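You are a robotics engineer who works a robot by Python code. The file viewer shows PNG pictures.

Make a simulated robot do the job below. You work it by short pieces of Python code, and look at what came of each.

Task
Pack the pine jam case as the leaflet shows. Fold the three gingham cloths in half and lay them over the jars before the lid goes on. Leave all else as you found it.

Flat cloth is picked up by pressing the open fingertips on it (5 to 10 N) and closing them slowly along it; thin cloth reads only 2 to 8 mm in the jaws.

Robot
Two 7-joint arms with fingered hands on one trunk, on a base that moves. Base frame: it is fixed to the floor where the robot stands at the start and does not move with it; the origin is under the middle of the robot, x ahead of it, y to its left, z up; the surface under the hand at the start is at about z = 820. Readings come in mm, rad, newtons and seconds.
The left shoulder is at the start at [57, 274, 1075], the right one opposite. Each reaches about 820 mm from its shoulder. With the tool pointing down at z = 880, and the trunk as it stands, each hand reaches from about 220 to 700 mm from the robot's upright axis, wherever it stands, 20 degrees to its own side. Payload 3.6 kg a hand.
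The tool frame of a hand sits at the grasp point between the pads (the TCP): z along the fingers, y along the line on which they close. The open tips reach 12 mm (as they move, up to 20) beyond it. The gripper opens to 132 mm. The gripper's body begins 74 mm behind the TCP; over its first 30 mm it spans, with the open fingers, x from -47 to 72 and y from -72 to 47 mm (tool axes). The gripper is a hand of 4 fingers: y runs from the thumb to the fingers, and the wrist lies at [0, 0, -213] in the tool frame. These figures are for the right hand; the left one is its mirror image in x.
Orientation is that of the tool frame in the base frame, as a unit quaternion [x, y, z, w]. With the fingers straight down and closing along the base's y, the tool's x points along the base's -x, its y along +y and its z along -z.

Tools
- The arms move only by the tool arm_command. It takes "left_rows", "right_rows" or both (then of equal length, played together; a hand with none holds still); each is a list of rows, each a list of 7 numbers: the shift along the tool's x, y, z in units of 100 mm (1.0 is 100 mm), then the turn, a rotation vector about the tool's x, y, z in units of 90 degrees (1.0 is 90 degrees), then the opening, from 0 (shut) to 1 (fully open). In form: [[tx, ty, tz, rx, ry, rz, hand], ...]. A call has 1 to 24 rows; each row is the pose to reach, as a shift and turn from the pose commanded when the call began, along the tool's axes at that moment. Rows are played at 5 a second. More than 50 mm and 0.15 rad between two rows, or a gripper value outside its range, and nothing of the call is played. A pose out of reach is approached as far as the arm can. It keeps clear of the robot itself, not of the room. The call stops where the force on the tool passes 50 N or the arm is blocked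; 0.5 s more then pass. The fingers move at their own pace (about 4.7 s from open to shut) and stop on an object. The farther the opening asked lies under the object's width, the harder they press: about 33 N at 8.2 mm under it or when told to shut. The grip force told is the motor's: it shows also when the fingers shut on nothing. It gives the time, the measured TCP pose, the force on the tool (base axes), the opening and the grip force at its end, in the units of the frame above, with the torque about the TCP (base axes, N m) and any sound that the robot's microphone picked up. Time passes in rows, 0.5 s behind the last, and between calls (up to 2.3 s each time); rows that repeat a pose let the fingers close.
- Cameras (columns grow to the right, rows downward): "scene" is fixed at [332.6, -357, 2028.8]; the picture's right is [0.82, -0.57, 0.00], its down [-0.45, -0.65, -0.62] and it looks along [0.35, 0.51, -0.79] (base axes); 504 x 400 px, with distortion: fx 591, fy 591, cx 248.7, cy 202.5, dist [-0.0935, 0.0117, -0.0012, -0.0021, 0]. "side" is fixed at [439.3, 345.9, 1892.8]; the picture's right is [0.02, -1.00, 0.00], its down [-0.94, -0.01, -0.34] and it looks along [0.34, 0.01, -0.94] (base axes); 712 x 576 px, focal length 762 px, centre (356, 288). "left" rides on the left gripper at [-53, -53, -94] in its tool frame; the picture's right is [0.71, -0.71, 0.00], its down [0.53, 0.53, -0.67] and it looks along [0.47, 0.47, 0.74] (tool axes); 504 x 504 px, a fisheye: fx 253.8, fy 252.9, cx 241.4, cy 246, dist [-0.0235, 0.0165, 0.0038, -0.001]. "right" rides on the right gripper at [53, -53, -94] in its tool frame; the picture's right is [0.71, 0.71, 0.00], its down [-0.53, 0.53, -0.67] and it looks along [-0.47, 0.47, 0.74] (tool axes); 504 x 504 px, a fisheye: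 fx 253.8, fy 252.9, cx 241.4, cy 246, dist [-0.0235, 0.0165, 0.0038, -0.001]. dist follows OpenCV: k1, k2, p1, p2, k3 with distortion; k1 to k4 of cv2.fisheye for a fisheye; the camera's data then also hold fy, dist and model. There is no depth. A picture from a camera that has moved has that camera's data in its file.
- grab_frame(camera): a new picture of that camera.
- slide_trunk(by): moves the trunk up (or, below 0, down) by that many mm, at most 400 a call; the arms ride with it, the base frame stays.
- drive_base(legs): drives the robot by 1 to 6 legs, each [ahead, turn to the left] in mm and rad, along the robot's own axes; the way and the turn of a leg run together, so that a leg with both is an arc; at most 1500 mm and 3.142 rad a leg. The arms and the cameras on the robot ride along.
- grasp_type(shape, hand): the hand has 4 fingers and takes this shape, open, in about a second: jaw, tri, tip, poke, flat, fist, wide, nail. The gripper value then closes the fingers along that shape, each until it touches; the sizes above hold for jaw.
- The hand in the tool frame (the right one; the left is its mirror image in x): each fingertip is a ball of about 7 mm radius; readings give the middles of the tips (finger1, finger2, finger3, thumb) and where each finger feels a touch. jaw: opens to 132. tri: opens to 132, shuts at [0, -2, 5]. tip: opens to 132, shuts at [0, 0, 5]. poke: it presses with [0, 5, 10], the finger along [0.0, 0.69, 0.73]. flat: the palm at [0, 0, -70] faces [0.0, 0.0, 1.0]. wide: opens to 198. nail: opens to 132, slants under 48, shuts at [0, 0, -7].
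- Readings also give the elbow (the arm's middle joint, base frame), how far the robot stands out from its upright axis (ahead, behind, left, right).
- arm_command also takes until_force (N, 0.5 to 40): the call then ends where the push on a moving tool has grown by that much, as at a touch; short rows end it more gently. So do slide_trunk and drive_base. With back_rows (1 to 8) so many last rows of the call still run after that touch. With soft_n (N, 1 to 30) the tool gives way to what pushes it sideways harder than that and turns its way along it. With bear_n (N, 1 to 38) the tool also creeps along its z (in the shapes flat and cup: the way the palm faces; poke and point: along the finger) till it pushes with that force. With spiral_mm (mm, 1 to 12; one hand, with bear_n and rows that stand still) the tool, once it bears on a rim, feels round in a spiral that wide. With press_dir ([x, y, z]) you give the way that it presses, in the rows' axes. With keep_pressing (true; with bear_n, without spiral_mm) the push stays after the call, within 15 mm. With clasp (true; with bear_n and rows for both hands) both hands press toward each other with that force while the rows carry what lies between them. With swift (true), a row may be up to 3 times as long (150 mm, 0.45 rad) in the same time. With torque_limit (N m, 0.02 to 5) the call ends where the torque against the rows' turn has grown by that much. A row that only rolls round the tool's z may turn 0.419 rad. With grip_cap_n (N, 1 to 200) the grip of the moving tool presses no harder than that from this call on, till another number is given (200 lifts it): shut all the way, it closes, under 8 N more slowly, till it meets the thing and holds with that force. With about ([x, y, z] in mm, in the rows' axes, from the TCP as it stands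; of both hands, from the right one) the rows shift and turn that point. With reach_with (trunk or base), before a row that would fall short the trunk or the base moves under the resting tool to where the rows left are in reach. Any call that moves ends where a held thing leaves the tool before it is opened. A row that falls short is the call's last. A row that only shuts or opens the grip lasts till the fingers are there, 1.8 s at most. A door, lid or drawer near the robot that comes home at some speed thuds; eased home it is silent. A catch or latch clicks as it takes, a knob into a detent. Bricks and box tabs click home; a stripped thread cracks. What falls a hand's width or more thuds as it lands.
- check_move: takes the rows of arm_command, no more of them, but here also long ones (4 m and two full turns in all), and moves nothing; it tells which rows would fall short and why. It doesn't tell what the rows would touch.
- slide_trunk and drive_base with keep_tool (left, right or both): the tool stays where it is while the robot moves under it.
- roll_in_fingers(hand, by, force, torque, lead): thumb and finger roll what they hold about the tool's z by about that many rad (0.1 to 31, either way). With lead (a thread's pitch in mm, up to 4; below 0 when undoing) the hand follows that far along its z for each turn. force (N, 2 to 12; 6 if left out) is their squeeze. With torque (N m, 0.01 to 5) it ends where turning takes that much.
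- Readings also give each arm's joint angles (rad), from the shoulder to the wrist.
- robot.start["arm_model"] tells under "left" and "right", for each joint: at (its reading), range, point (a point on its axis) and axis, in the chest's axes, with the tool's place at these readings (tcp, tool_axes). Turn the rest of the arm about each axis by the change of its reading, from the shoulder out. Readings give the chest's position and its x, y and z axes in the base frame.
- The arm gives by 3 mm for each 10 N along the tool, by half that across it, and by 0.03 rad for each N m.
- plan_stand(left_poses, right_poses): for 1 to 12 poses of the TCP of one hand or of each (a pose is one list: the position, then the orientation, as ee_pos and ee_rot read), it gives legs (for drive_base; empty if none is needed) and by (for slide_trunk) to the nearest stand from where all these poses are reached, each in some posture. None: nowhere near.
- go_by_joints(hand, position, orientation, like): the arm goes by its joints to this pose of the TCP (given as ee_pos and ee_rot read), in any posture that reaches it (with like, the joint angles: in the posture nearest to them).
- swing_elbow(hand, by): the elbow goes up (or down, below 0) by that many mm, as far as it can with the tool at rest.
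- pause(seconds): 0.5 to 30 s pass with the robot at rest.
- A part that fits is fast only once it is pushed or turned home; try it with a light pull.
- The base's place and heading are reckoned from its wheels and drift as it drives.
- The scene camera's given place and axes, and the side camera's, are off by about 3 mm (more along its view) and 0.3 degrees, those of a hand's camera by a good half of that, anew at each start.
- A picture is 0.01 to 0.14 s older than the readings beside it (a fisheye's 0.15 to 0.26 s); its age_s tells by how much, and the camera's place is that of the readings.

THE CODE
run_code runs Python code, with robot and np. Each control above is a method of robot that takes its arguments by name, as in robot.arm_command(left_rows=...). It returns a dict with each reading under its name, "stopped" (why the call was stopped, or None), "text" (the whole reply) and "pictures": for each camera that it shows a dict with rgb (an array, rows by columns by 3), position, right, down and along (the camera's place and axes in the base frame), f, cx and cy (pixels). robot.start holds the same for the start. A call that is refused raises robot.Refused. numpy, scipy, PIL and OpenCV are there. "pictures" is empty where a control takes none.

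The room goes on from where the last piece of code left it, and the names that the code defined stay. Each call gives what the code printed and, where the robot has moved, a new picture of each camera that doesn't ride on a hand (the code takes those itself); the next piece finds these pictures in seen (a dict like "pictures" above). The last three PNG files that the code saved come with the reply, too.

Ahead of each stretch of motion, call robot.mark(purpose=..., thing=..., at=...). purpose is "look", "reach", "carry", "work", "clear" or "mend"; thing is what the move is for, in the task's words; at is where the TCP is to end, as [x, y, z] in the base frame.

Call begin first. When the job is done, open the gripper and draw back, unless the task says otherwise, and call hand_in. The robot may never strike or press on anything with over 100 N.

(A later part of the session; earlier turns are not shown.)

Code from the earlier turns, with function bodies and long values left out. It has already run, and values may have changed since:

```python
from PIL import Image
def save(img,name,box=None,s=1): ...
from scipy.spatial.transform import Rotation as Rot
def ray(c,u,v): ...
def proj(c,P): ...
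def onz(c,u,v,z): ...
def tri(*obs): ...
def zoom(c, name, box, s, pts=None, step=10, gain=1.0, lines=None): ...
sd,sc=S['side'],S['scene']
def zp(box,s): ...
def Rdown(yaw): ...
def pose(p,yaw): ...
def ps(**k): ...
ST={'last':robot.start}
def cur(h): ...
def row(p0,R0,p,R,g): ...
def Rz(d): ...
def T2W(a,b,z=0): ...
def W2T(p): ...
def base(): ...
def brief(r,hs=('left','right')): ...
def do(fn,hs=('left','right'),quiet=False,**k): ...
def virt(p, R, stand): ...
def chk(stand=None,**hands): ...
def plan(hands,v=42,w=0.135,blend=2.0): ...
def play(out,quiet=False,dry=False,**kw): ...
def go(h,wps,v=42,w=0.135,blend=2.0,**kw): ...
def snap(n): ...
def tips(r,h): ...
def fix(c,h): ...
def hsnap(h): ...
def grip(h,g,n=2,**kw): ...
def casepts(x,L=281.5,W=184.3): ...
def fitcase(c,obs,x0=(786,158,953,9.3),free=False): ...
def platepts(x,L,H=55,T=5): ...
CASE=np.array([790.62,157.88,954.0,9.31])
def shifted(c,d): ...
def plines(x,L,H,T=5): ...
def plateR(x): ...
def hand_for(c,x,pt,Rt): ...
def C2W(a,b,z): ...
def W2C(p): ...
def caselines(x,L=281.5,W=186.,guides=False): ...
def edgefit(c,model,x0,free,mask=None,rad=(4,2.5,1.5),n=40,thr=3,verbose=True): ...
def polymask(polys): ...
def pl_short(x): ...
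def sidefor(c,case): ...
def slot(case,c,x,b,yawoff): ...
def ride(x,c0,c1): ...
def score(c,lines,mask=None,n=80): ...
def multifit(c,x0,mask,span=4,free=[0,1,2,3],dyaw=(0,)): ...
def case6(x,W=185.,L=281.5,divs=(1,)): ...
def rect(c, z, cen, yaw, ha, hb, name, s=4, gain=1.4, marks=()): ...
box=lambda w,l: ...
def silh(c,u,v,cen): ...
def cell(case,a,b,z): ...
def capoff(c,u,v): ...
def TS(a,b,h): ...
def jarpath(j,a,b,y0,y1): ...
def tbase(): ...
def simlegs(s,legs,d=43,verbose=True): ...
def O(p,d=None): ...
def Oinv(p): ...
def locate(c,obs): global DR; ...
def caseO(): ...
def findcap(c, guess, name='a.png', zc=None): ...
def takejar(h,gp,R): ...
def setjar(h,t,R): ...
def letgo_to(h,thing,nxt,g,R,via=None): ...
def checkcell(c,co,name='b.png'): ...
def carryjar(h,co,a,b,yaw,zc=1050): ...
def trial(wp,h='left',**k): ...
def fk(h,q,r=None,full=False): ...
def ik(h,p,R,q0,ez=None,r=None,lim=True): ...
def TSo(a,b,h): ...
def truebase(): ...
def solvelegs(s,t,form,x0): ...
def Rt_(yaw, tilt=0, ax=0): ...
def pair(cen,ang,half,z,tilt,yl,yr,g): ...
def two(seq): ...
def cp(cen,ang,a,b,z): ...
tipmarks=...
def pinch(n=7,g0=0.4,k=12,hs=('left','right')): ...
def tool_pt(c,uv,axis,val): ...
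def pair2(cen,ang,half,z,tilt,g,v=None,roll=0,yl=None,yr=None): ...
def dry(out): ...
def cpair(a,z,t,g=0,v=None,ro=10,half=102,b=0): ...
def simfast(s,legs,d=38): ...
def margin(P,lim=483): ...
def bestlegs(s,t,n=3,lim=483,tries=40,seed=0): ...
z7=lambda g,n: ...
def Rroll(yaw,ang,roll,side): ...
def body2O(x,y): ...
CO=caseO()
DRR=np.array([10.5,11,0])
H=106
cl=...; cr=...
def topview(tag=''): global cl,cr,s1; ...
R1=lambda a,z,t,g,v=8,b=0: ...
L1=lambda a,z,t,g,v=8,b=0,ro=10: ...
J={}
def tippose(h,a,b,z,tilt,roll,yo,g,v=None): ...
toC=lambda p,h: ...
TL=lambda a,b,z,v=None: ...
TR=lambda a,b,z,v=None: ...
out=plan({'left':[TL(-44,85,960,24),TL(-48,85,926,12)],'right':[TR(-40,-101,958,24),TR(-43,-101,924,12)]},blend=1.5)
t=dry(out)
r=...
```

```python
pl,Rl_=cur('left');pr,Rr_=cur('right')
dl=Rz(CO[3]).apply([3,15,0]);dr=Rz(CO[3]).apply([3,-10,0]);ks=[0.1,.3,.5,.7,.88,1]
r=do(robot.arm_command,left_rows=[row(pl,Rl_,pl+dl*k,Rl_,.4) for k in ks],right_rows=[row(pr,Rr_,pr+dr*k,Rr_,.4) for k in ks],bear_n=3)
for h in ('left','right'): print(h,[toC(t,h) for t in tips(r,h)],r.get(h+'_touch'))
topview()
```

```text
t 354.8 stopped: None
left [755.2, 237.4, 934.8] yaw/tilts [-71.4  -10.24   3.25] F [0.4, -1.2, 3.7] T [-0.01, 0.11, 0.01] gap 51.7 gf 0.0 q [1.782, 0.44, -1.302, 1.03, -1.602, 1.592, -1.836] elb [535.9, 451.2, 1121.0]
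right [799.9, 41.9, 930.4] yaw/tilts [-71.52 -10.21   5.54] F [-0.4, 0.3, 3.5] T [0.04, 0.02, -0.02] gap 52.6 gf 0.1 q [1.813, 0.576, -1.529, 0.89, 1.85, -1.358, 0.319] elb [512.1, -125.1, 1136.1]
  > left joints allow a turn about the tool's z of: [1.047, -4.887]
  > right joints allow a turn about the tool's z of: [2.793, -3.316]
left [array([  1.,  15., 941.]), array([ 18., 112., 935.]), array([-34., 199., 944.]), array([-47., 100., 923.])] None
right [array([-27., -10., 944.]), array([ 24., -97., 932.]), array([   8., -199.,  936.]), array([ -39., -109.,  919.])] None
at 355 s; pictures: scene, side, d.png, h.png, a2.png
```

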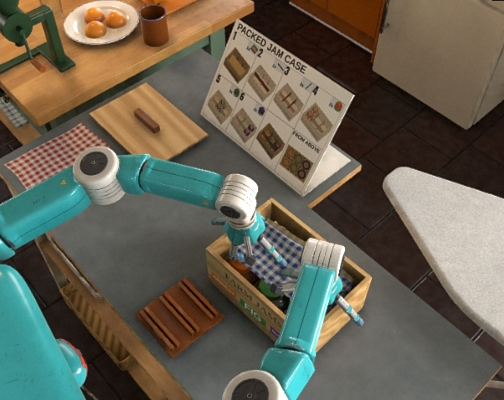

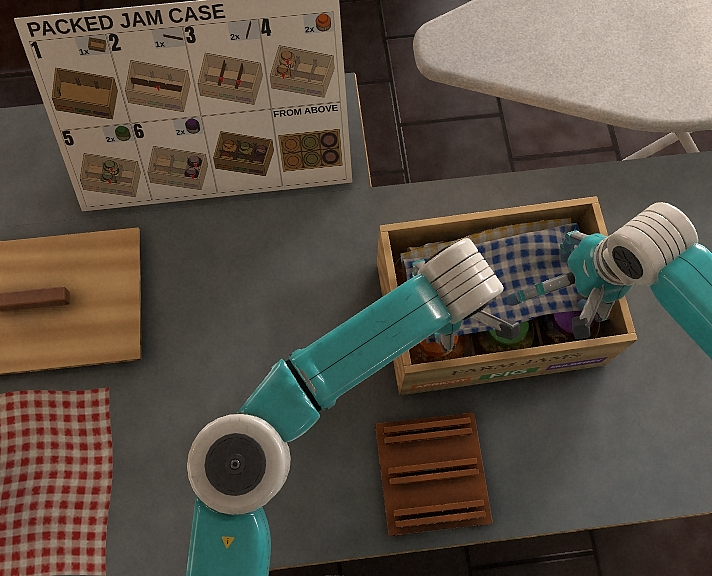

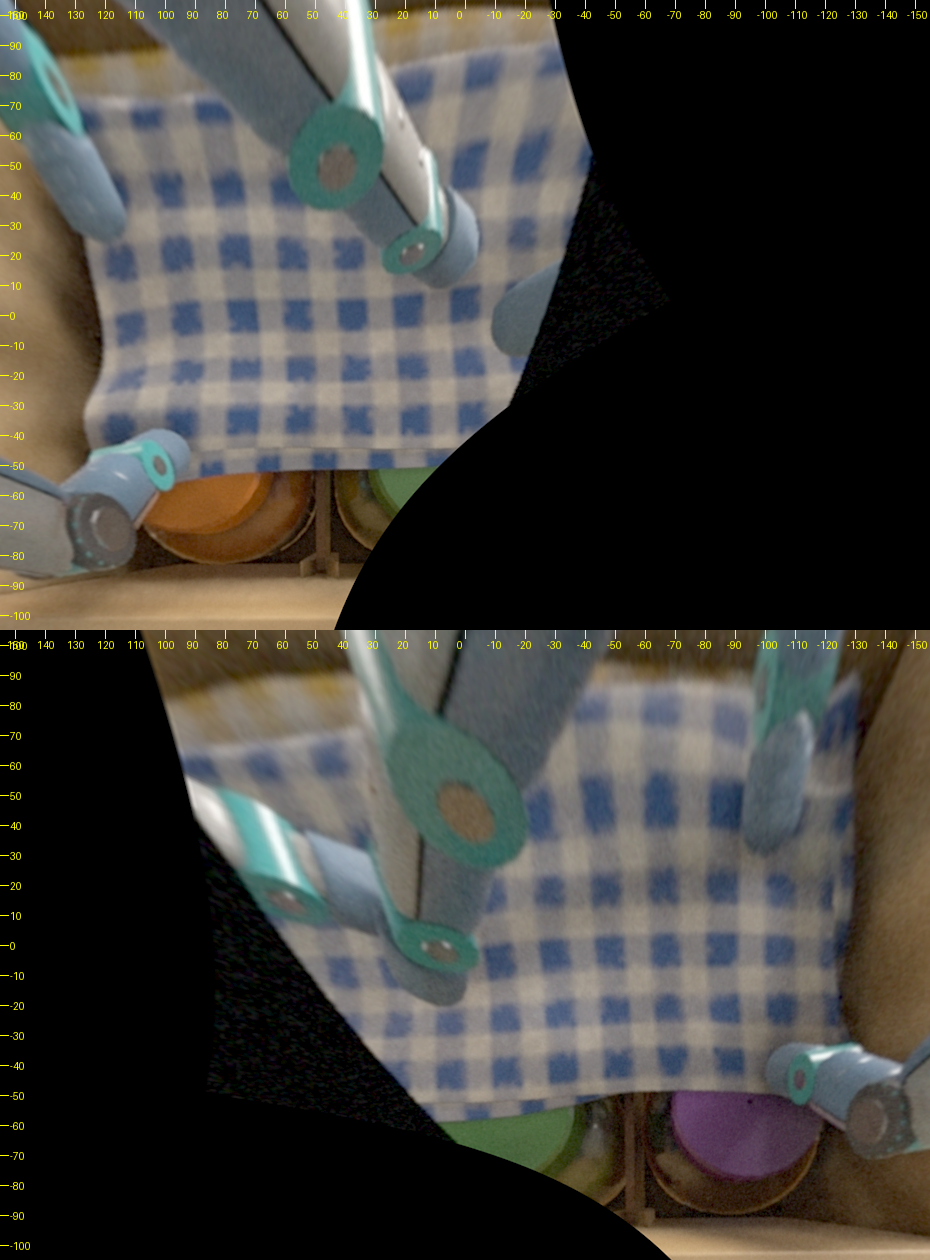

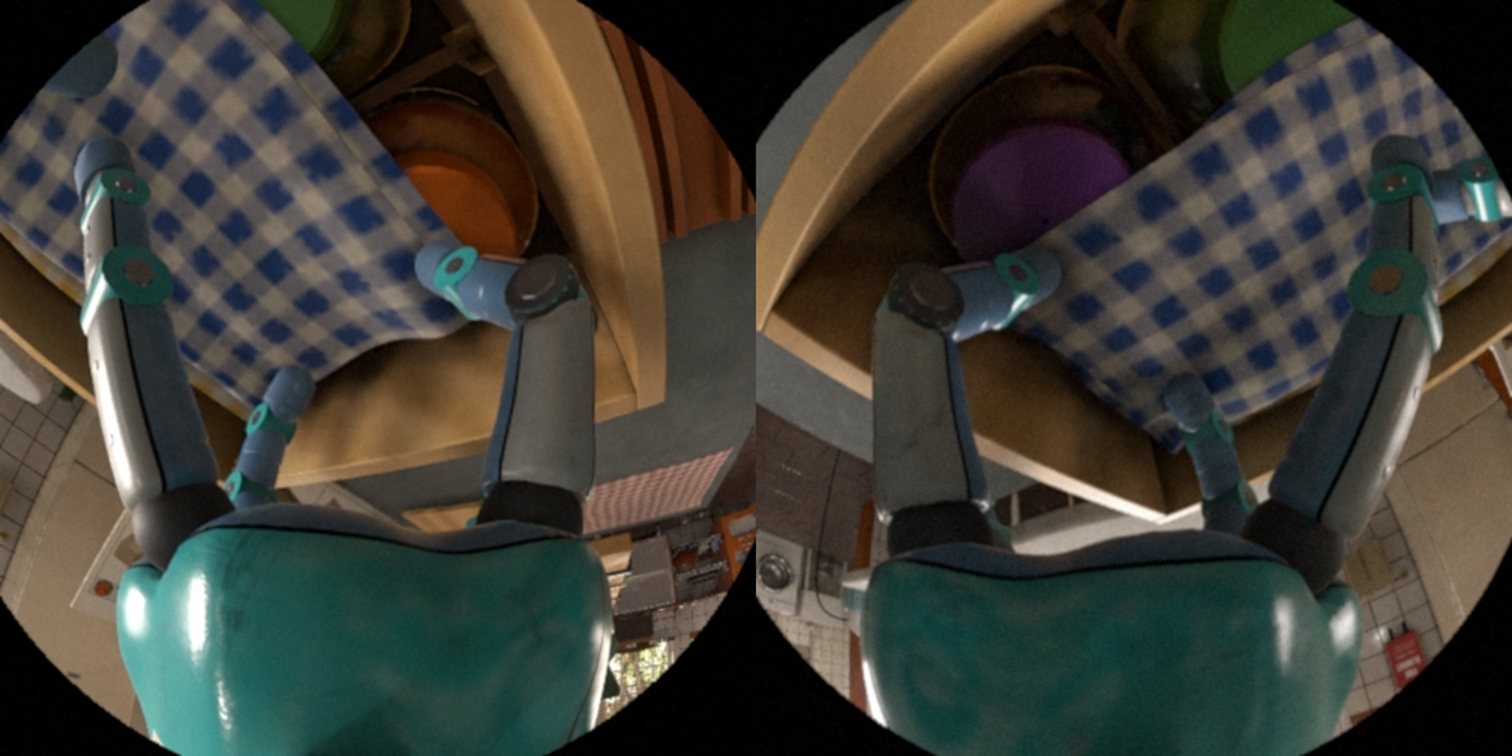

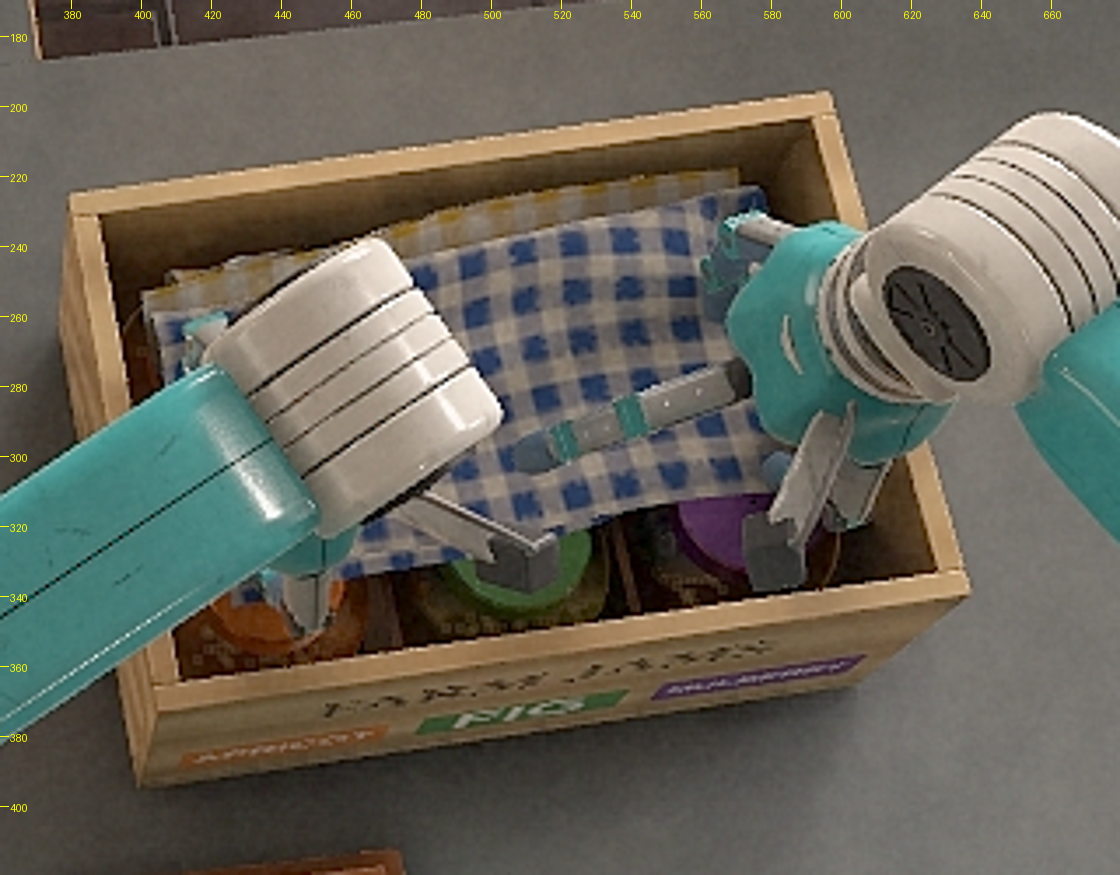

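```python
pl,Rl_=cur('left');pr,Rr_=cur('right');bk=Rz(CO[3]).apply([-1,0,0])
e=pair2(cell(CO,-25,0,0),CO[3],106,1010,6,.55,26,roll=4)
robot.mark(purpose='clear',thing='blue gingham cloth',at=[float(x) for x in e[0][0]])
out=plan({'left':[(pl+[0,0,14]+bk*2,Rl_,.4,8),(pl+[0,0,35],Rl_,.43,16),e[0]],'right':[(pr+[0,0,14]+bk,Rr_,.4,8),(pr+[0,0,35],Rr_,.43,16),e[1]]},blend=1)
print(dry(out));r=play(out)
topview()
```

```text
every row is in reach
rows 7
t 356.7 stopped: None
left [745.7, 237.1, 1009.0] yaw/tilts [-77.41  -6.55  -3.2 ] F [-0.1, 0.0, 0.0] T [0.02, -0.03, -0.04] gap 72.3 gf 0.1 q [1.864, 0.482, -1.201, 0.958, -1.48, 1.686, -1.998] elb [530.0, 456.0, 1152.8]
right [784.2, 36.7, 1008.6] yaw/tilts [-77.33  -5.27   4.75] F [-0.1, -0.1, -0.2] T [0.01, -0.03, 0.0] gap 71.8 gf 0.0 q [1.923, 0.539, -1.47, 0.709, 1.909, -1.604, 0.328] elb [505.9, -103.1, 1168.1]
  > left joints allow a turn about the tool's z of: [0.873, -5.061]
  > right joints allow a turn about the tool's z of: [2.793, -3.316]
at 357 s; pictures: scene, side, d.png, h.png, a2.png
```

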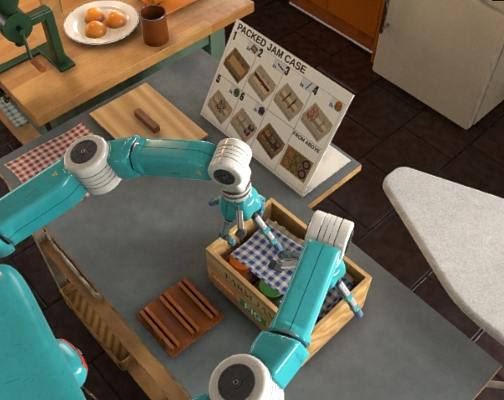

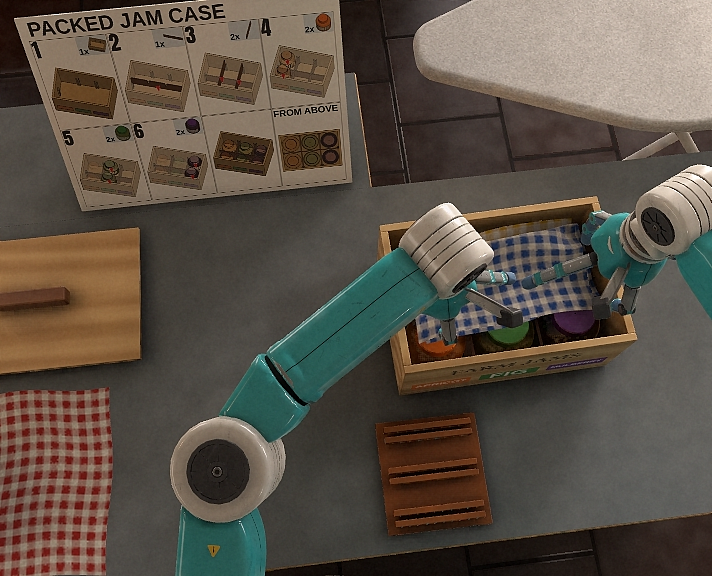

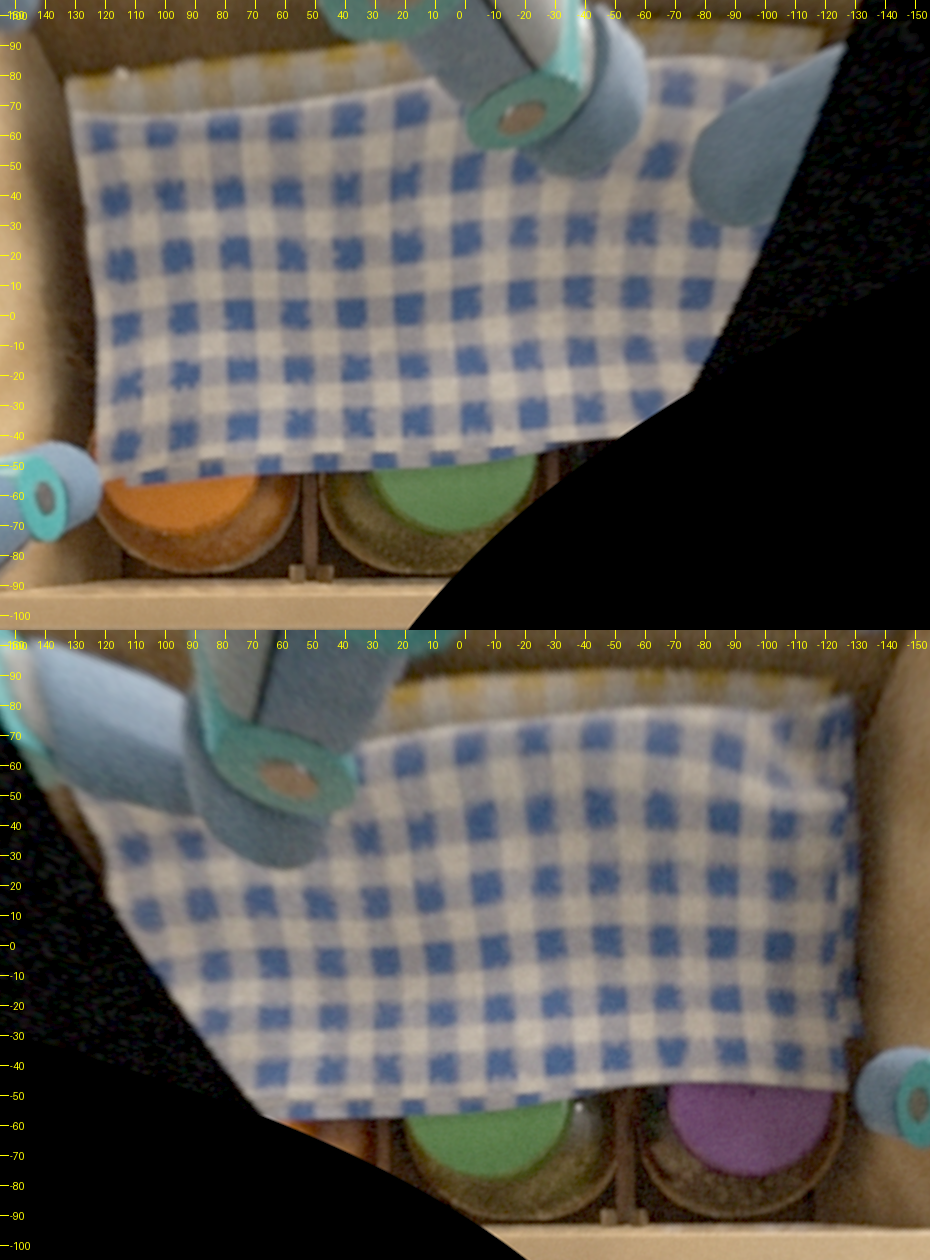

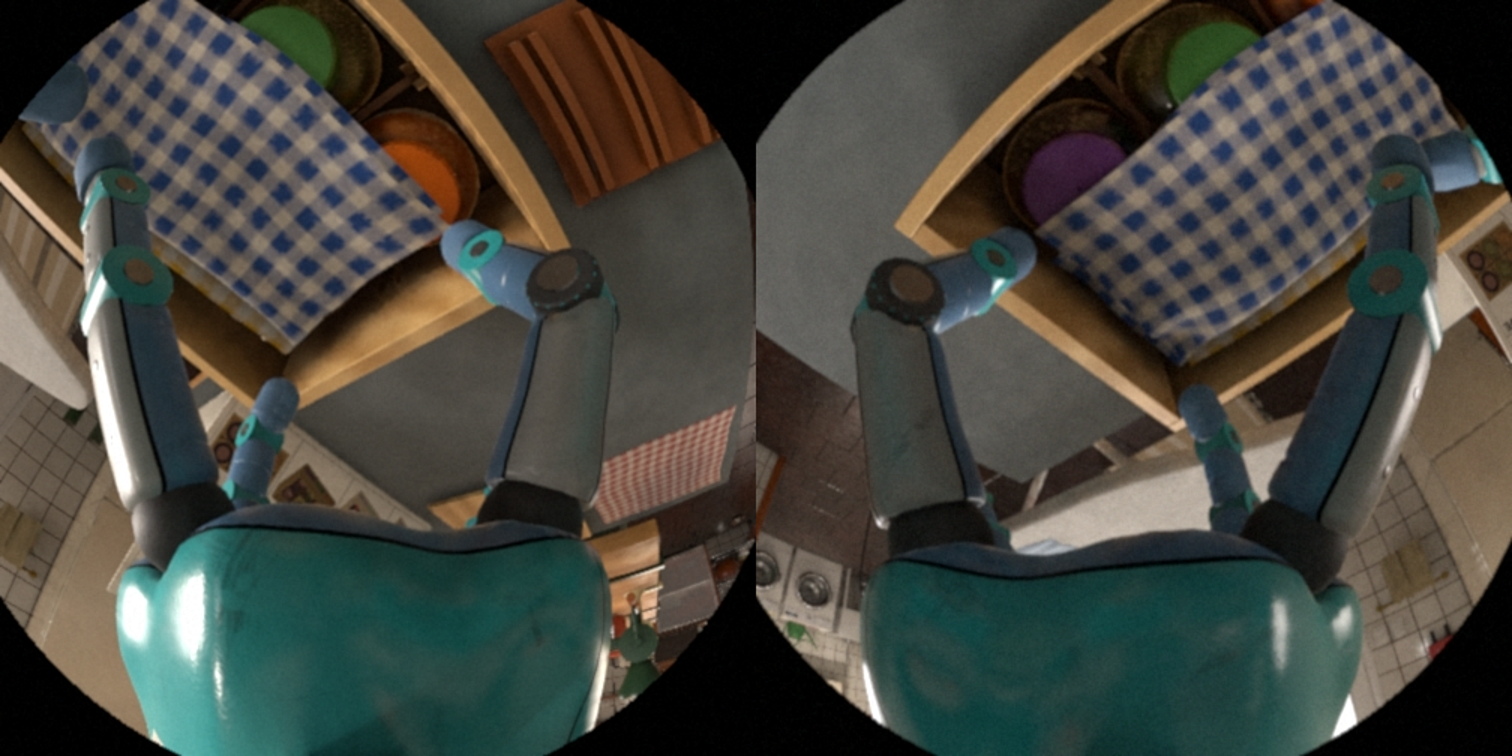

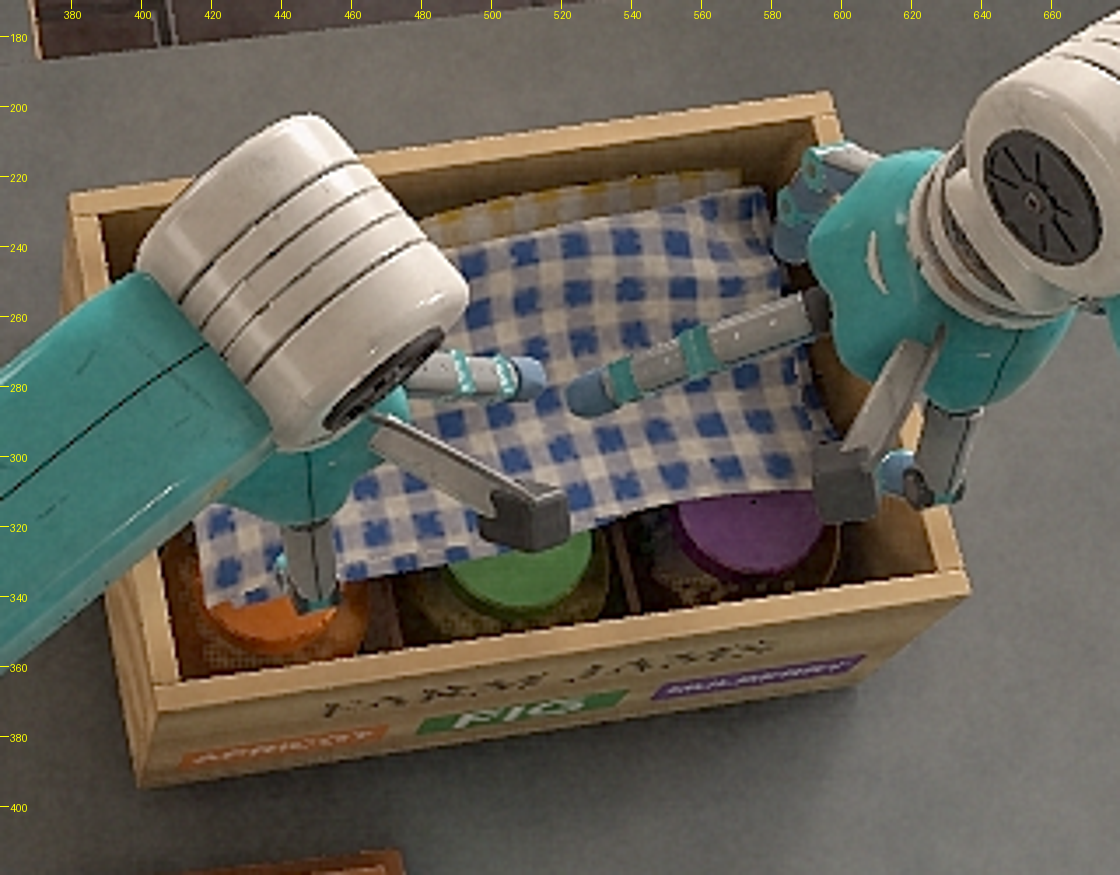

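```python
DR=np.array([CO[0]-CASE[0],CO[1]-CASE[1],CO[3]-CASE[3]]);tb=truebase();print(tb)
s2=snap('scene')
for nm,uv,z in [('wood table edge L',(0,108),880),('wood edge R',(215,22),880),('machine base',(72,66),880),('machine top',(35,25),1100)]:
    print(nm,W2T(onz(s2,*uv,z)).round(0))
S3=(152,415,21)
L=bestlegs(tb,S3,lim=478,tries=30)
RC=T2W(634,730);RA=8.3
rl=O(cp(RC,RA,0,103,833));rr=O(cp(RC,RA,0,-103,829))
ang=RA+DR[2]
r=chk(TSo(*S3),left=[(rl+[0,0,80],Rroll(ang-85,ang,4,'left'),.6),(rl,Rroll(ang-85,ang,4,'left'),.6)],right=[(rr+DRR+[0,0,80],Rroll(ang-85,ang,4,'right'),.6),(rr+DRR,Rroll(ang-85,ang,4,'right'),.6)])
```

```text
[192.5  172.18  -8.31]
wood table edge L [589. 998. 880.]
wood edge R [1308.  890.  880.]
machine base [ 842. 1016.  880.]
machine top [ 753.  963. 1100.]
941 [(-316, 9), (116, 68), (222, -47)] margin -3.5
952 [(-201, -58), (-248, 38), (254, 49)] margin -3.5
962 [(-297, -39), (-101, 71), (294, -2)] margin -3.5
every row is in reach
at 357 s; pictures: scene, side
```

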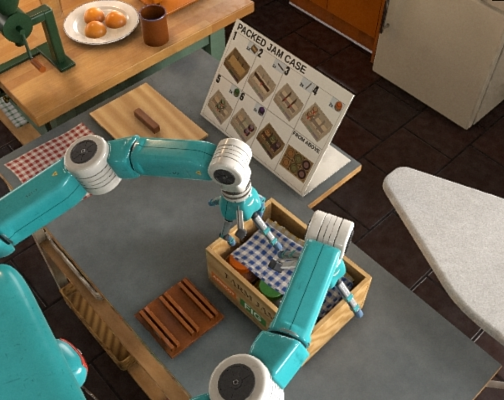

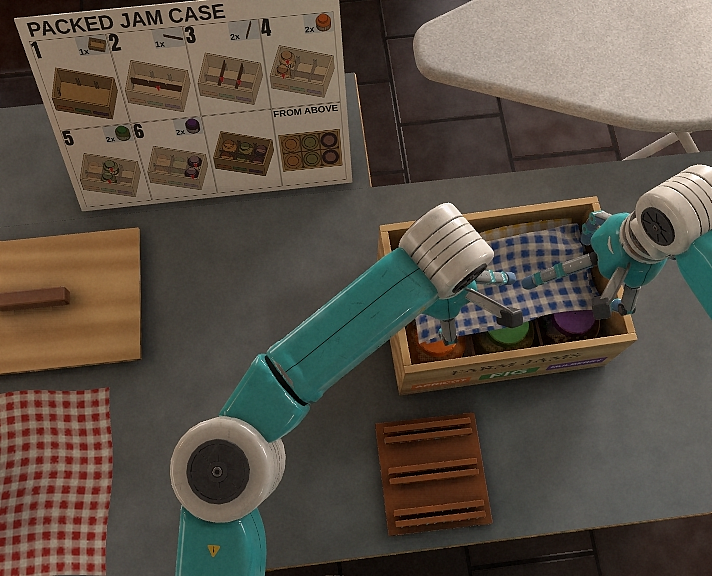

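```python
legs=L[0];print(legs)
robot.mark(purpose='reach',thing='red gingham cloth',at=[float(x) for x in rl])
r=do(robot.drive_base,legs=legs)
print(base(),truebase())
cl=hsnap('left');cr=hsnap('right')
Image.fromarray(np.hstack([cl['rgb'],cr['rgb']])).resize((1512,756),Image.BICUBIC).save('h.png')
cenL=O(RC);cenR=O(RC)+DRR;angL=angR=RA+DR[2]
rect(cl,821.5,cenL,angL,160,160,'a.png',s=3,gain=1.4)
rect(cr,818,cenR,angR,160,160,'b.png',s=3,gain=1.4)
```

```text
[[-316.04762805013206, 0.1524788353071103], [116.14497099998044, 1.1879336597006265], [222.4299843081199, -0.828792567334136]]
t 364.5 stopped: None
left [550.8, 743.8, 1008.6] yaw/tilts [-47.75  -7.16   0.59] F [0.2, -0.1, 0.0] T [0.04, 0.02, -0.01] gap 72.4 gf 0.1 q [1.864, 0.482, -1.203, 0.958, -1.478, 1.688, -1.998] elb [254.9, 827.9, 1153.0]
right [682.6, 588.4, 1008.4] yaw/tilts [-47.86  -2.26   6.78] F [-0.1, -0.3, -0.3] T [0.05, -0.03, 0.01] gap 72.2 gf 0.0 q [1.922, 0.539, -1.464, 0.712, 1.904, -1.606, 0.328] elb [510.0, 330.0, 1168.0]
[ 64.9  422.2    0.48] [120.88 410.6   21.19]
at 365 s; pictures: scene, side, h.png, a.png, b.png
```

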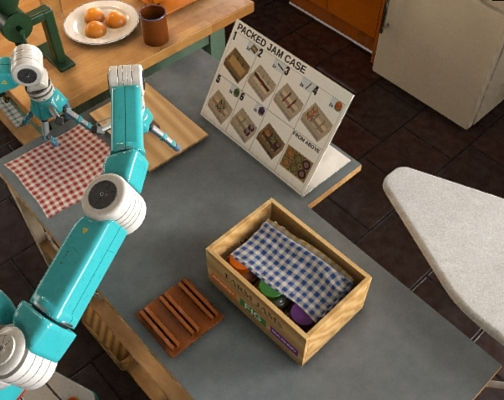

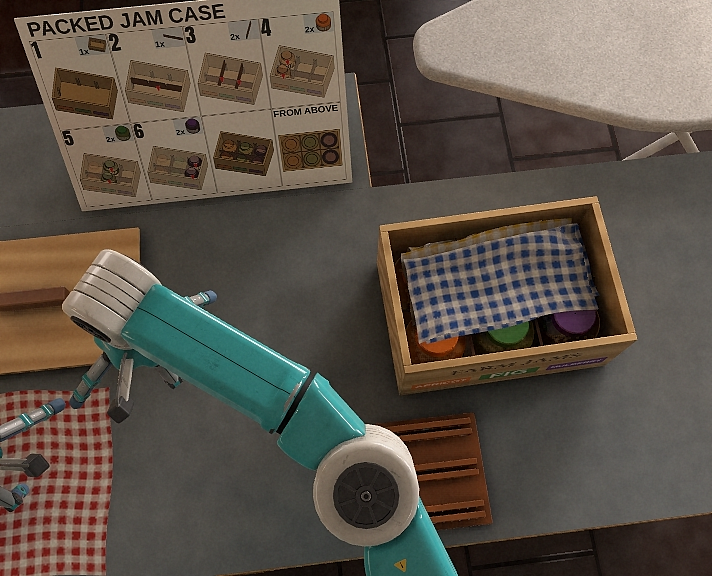

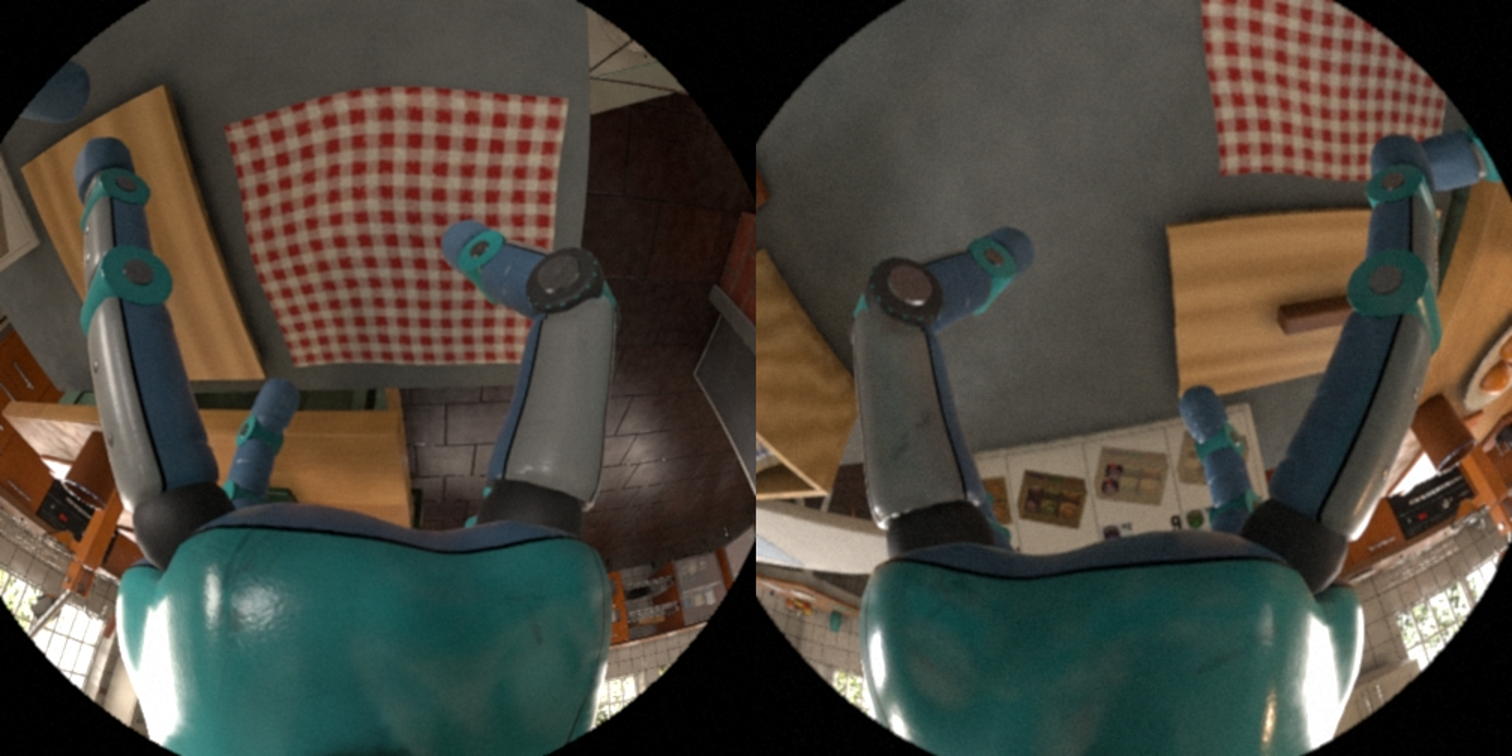

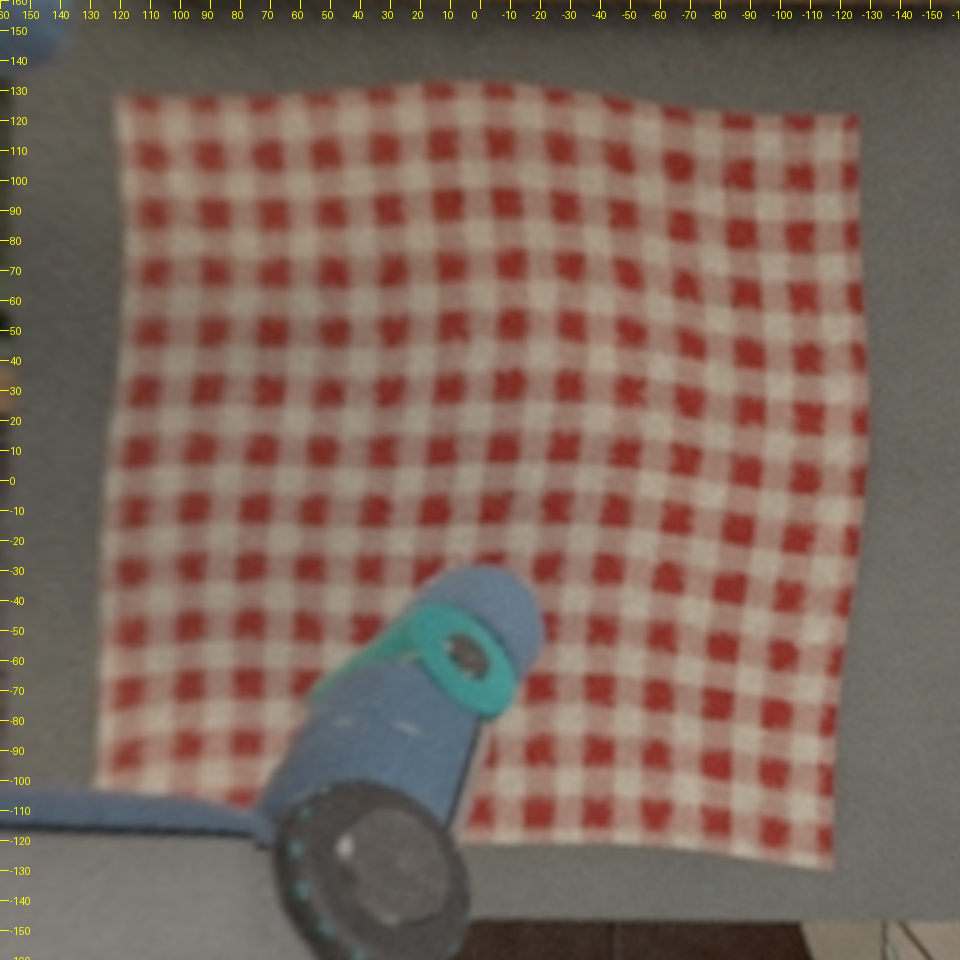

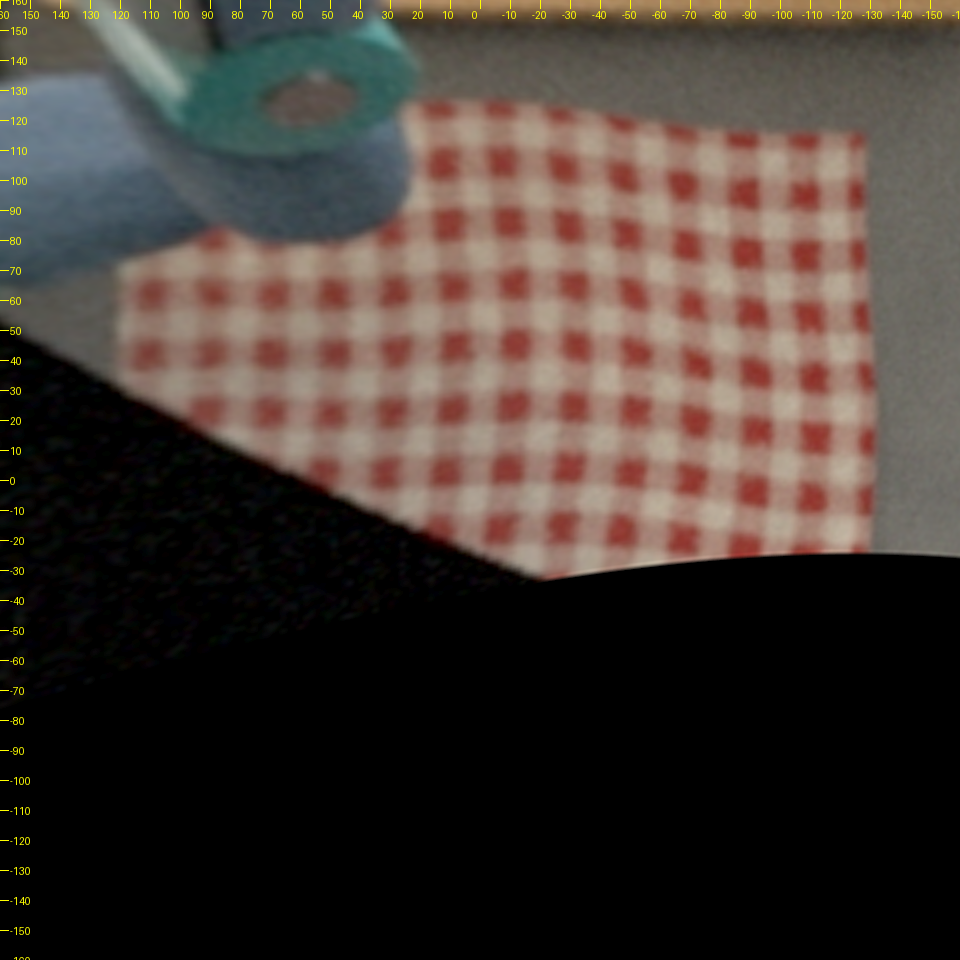

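```python
zoom(cl,'a.png',(0,220,330,380),3.5,step=20,gain=1.3)
s2=snap('scene');zoom(s2,'b.png',(0,0,270,200),4,step=20)
zoom(sc,'c.png',(0,0,270,200),4,step=20)
```

```text
at 365 s; pictures: a.png, b.png, c.png
```

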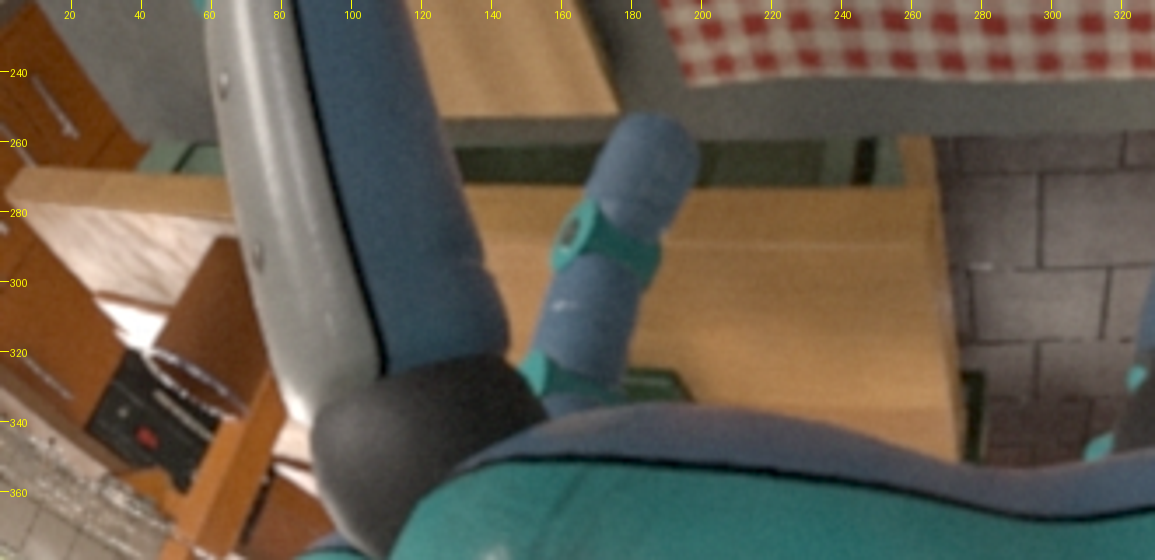

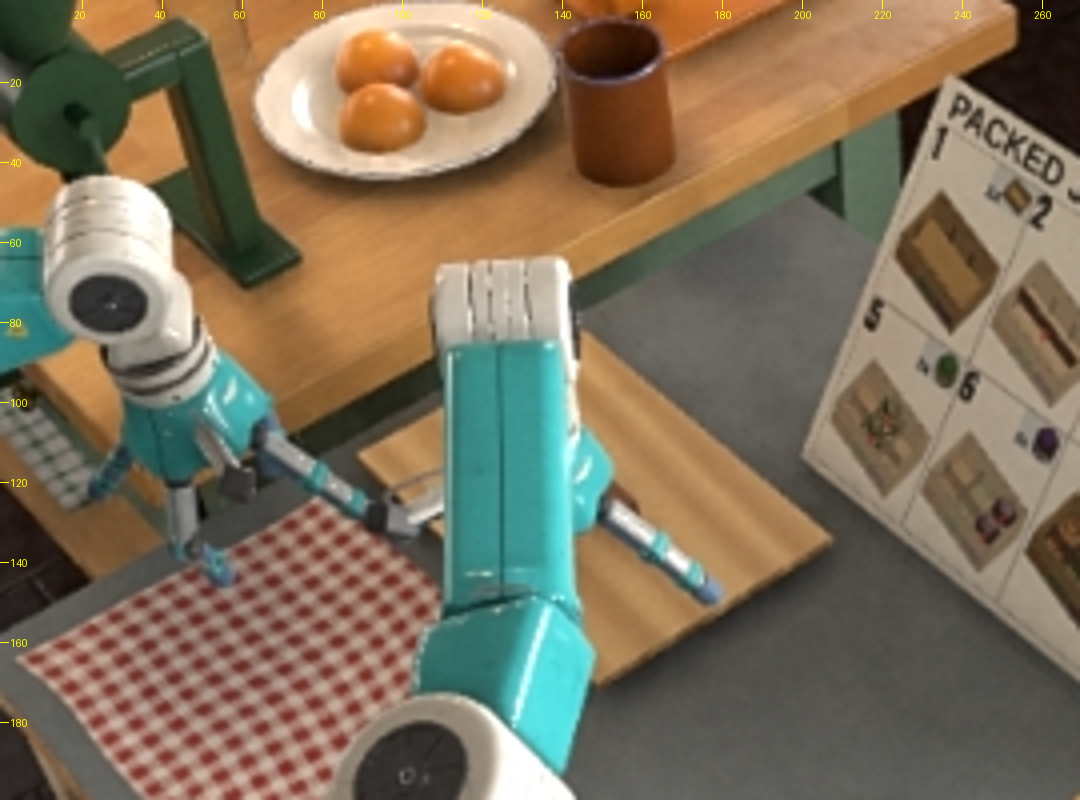

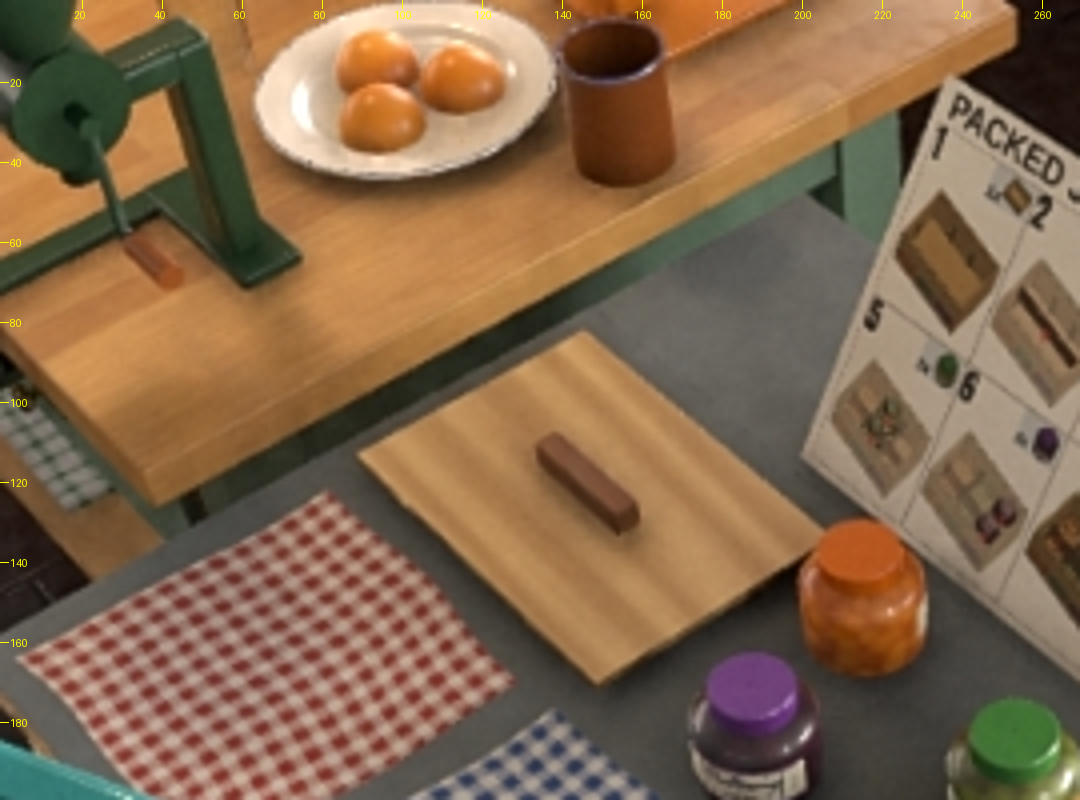

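```python
def tri2(c1,uv1,c2,uv2,conv2=lambda p:p):
    o1,d1=ray(c1,*uv1);o2,d2=ray(c2,*uv2);q=conv2(o2+d2*100);o2=conv2(o2);d2=(q-o2)/100
    t=np.linalg.lstsq(np.c_[d1,-d2],o2-o1,rcond=None)[0];return (o1+d1*t[0]+o2+d2*t[1])/2,np.linalg.norm(o1+d1*t[0]-o2-d2*t[1])
for u1,u2 in (((35.5,116.5),(268,289)),((39,125),(267,273))):
    p,e=tri2(sc,u1,cl,u2,Oinv);print(W2T(p).round(0),round(e,1))
print(W2T(onz(sc,253,3,p[2]+30)).round(0), W2T(onz(sc,200,49,820)).round(0),W2T(onz(sc,0,157,820)).round(0))
```

```text
[651. 907. 868.] 1.7
[656. 921. 823.] 0.2
[1503.  917.  853.] [1228.  876.  820.] [510. 886. 820.]
at 365 s; pictures: none, as the robot has not moved
```

```python
ya=angL-1.5
RL=Rroll(ya-79,ya,3,'left');RR=Rroll(ya-85,ya,4,'right')
bl=cp(cenL,angL,7,103,835.5);br=cp(cenR,angR,-9,-109,831);G1=0.56
f=[W2T(Oinv(bl+RL.apply(t))).round(0) for t in ([96,0,-9],[-96,0,-9],[78,0,-23],[-78,0,-23])];print(f)
out=plan({'left':[(bl+[-4,-3,85],RL,G1,34),(bl+[0,0,20],RL,G1,20)],'right':[(br+[-4,0,85],RR,G1,34),(br+[0,0,20],RR,G1,20)]},blend=2)
t=dry(out);print(len(out['left']),t)
if t.startswith('every'):
    r=play(out)
    cl=hsnap('left');cr=hsnap('right')
    rect(cl,821.5,cenL,angL,140,150,'a.png',s=3,gain=1.4,marks=tipmarks(r,cenL,angL))
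    rect(cr,817,cenR,angR,140,150,'b.png',s=3,gain=1.4,marks=tipmarks(r,cenR,angR))
    s2=snap('scene');zoom(s2,'c.png',(0,60,160,220),6,step=20)
```

```text
[array([624., 928., 840.]), array([657., 739., 849.]), array([627., 911., 854.]), array([654., 758., 862.])]
11 every row is in reach
rows 11
t 367.1 stopped: None
left [535.7, 897.7, 855.1] yaw/tilts [-74.06   0.05  -3.12] F [-0.1, -0.2, 0.0] T [0.05, -0.02, -0.02] gap 73.1 gf 0.1 q [1.595, 0.504, -1.262, 0.606, -1.517, 1.581, -2.927] elb [249.1, 862.0, 1068.0]
right [555.0, 696.7, 850.9] yaw/tilts [-79.78   0.2    4.05] F [-0.4, -0.2, -0.1] T [0.02, -0.07, 0.01] gap 73.5 gf 0.1 q [1.791, 0.23, -1.55, 0.827, 1.866, -1.368, 1.225] elb [480.0, 402.9, 1096.2]
  > left joints allow a turn about the tool's z of: [0.0, -5.934]
  > right joints allow a turn about the tool's z of: [1.745, -4.189]
at 367 s; pictures: scene, side, a.png, b.png, c.png
```

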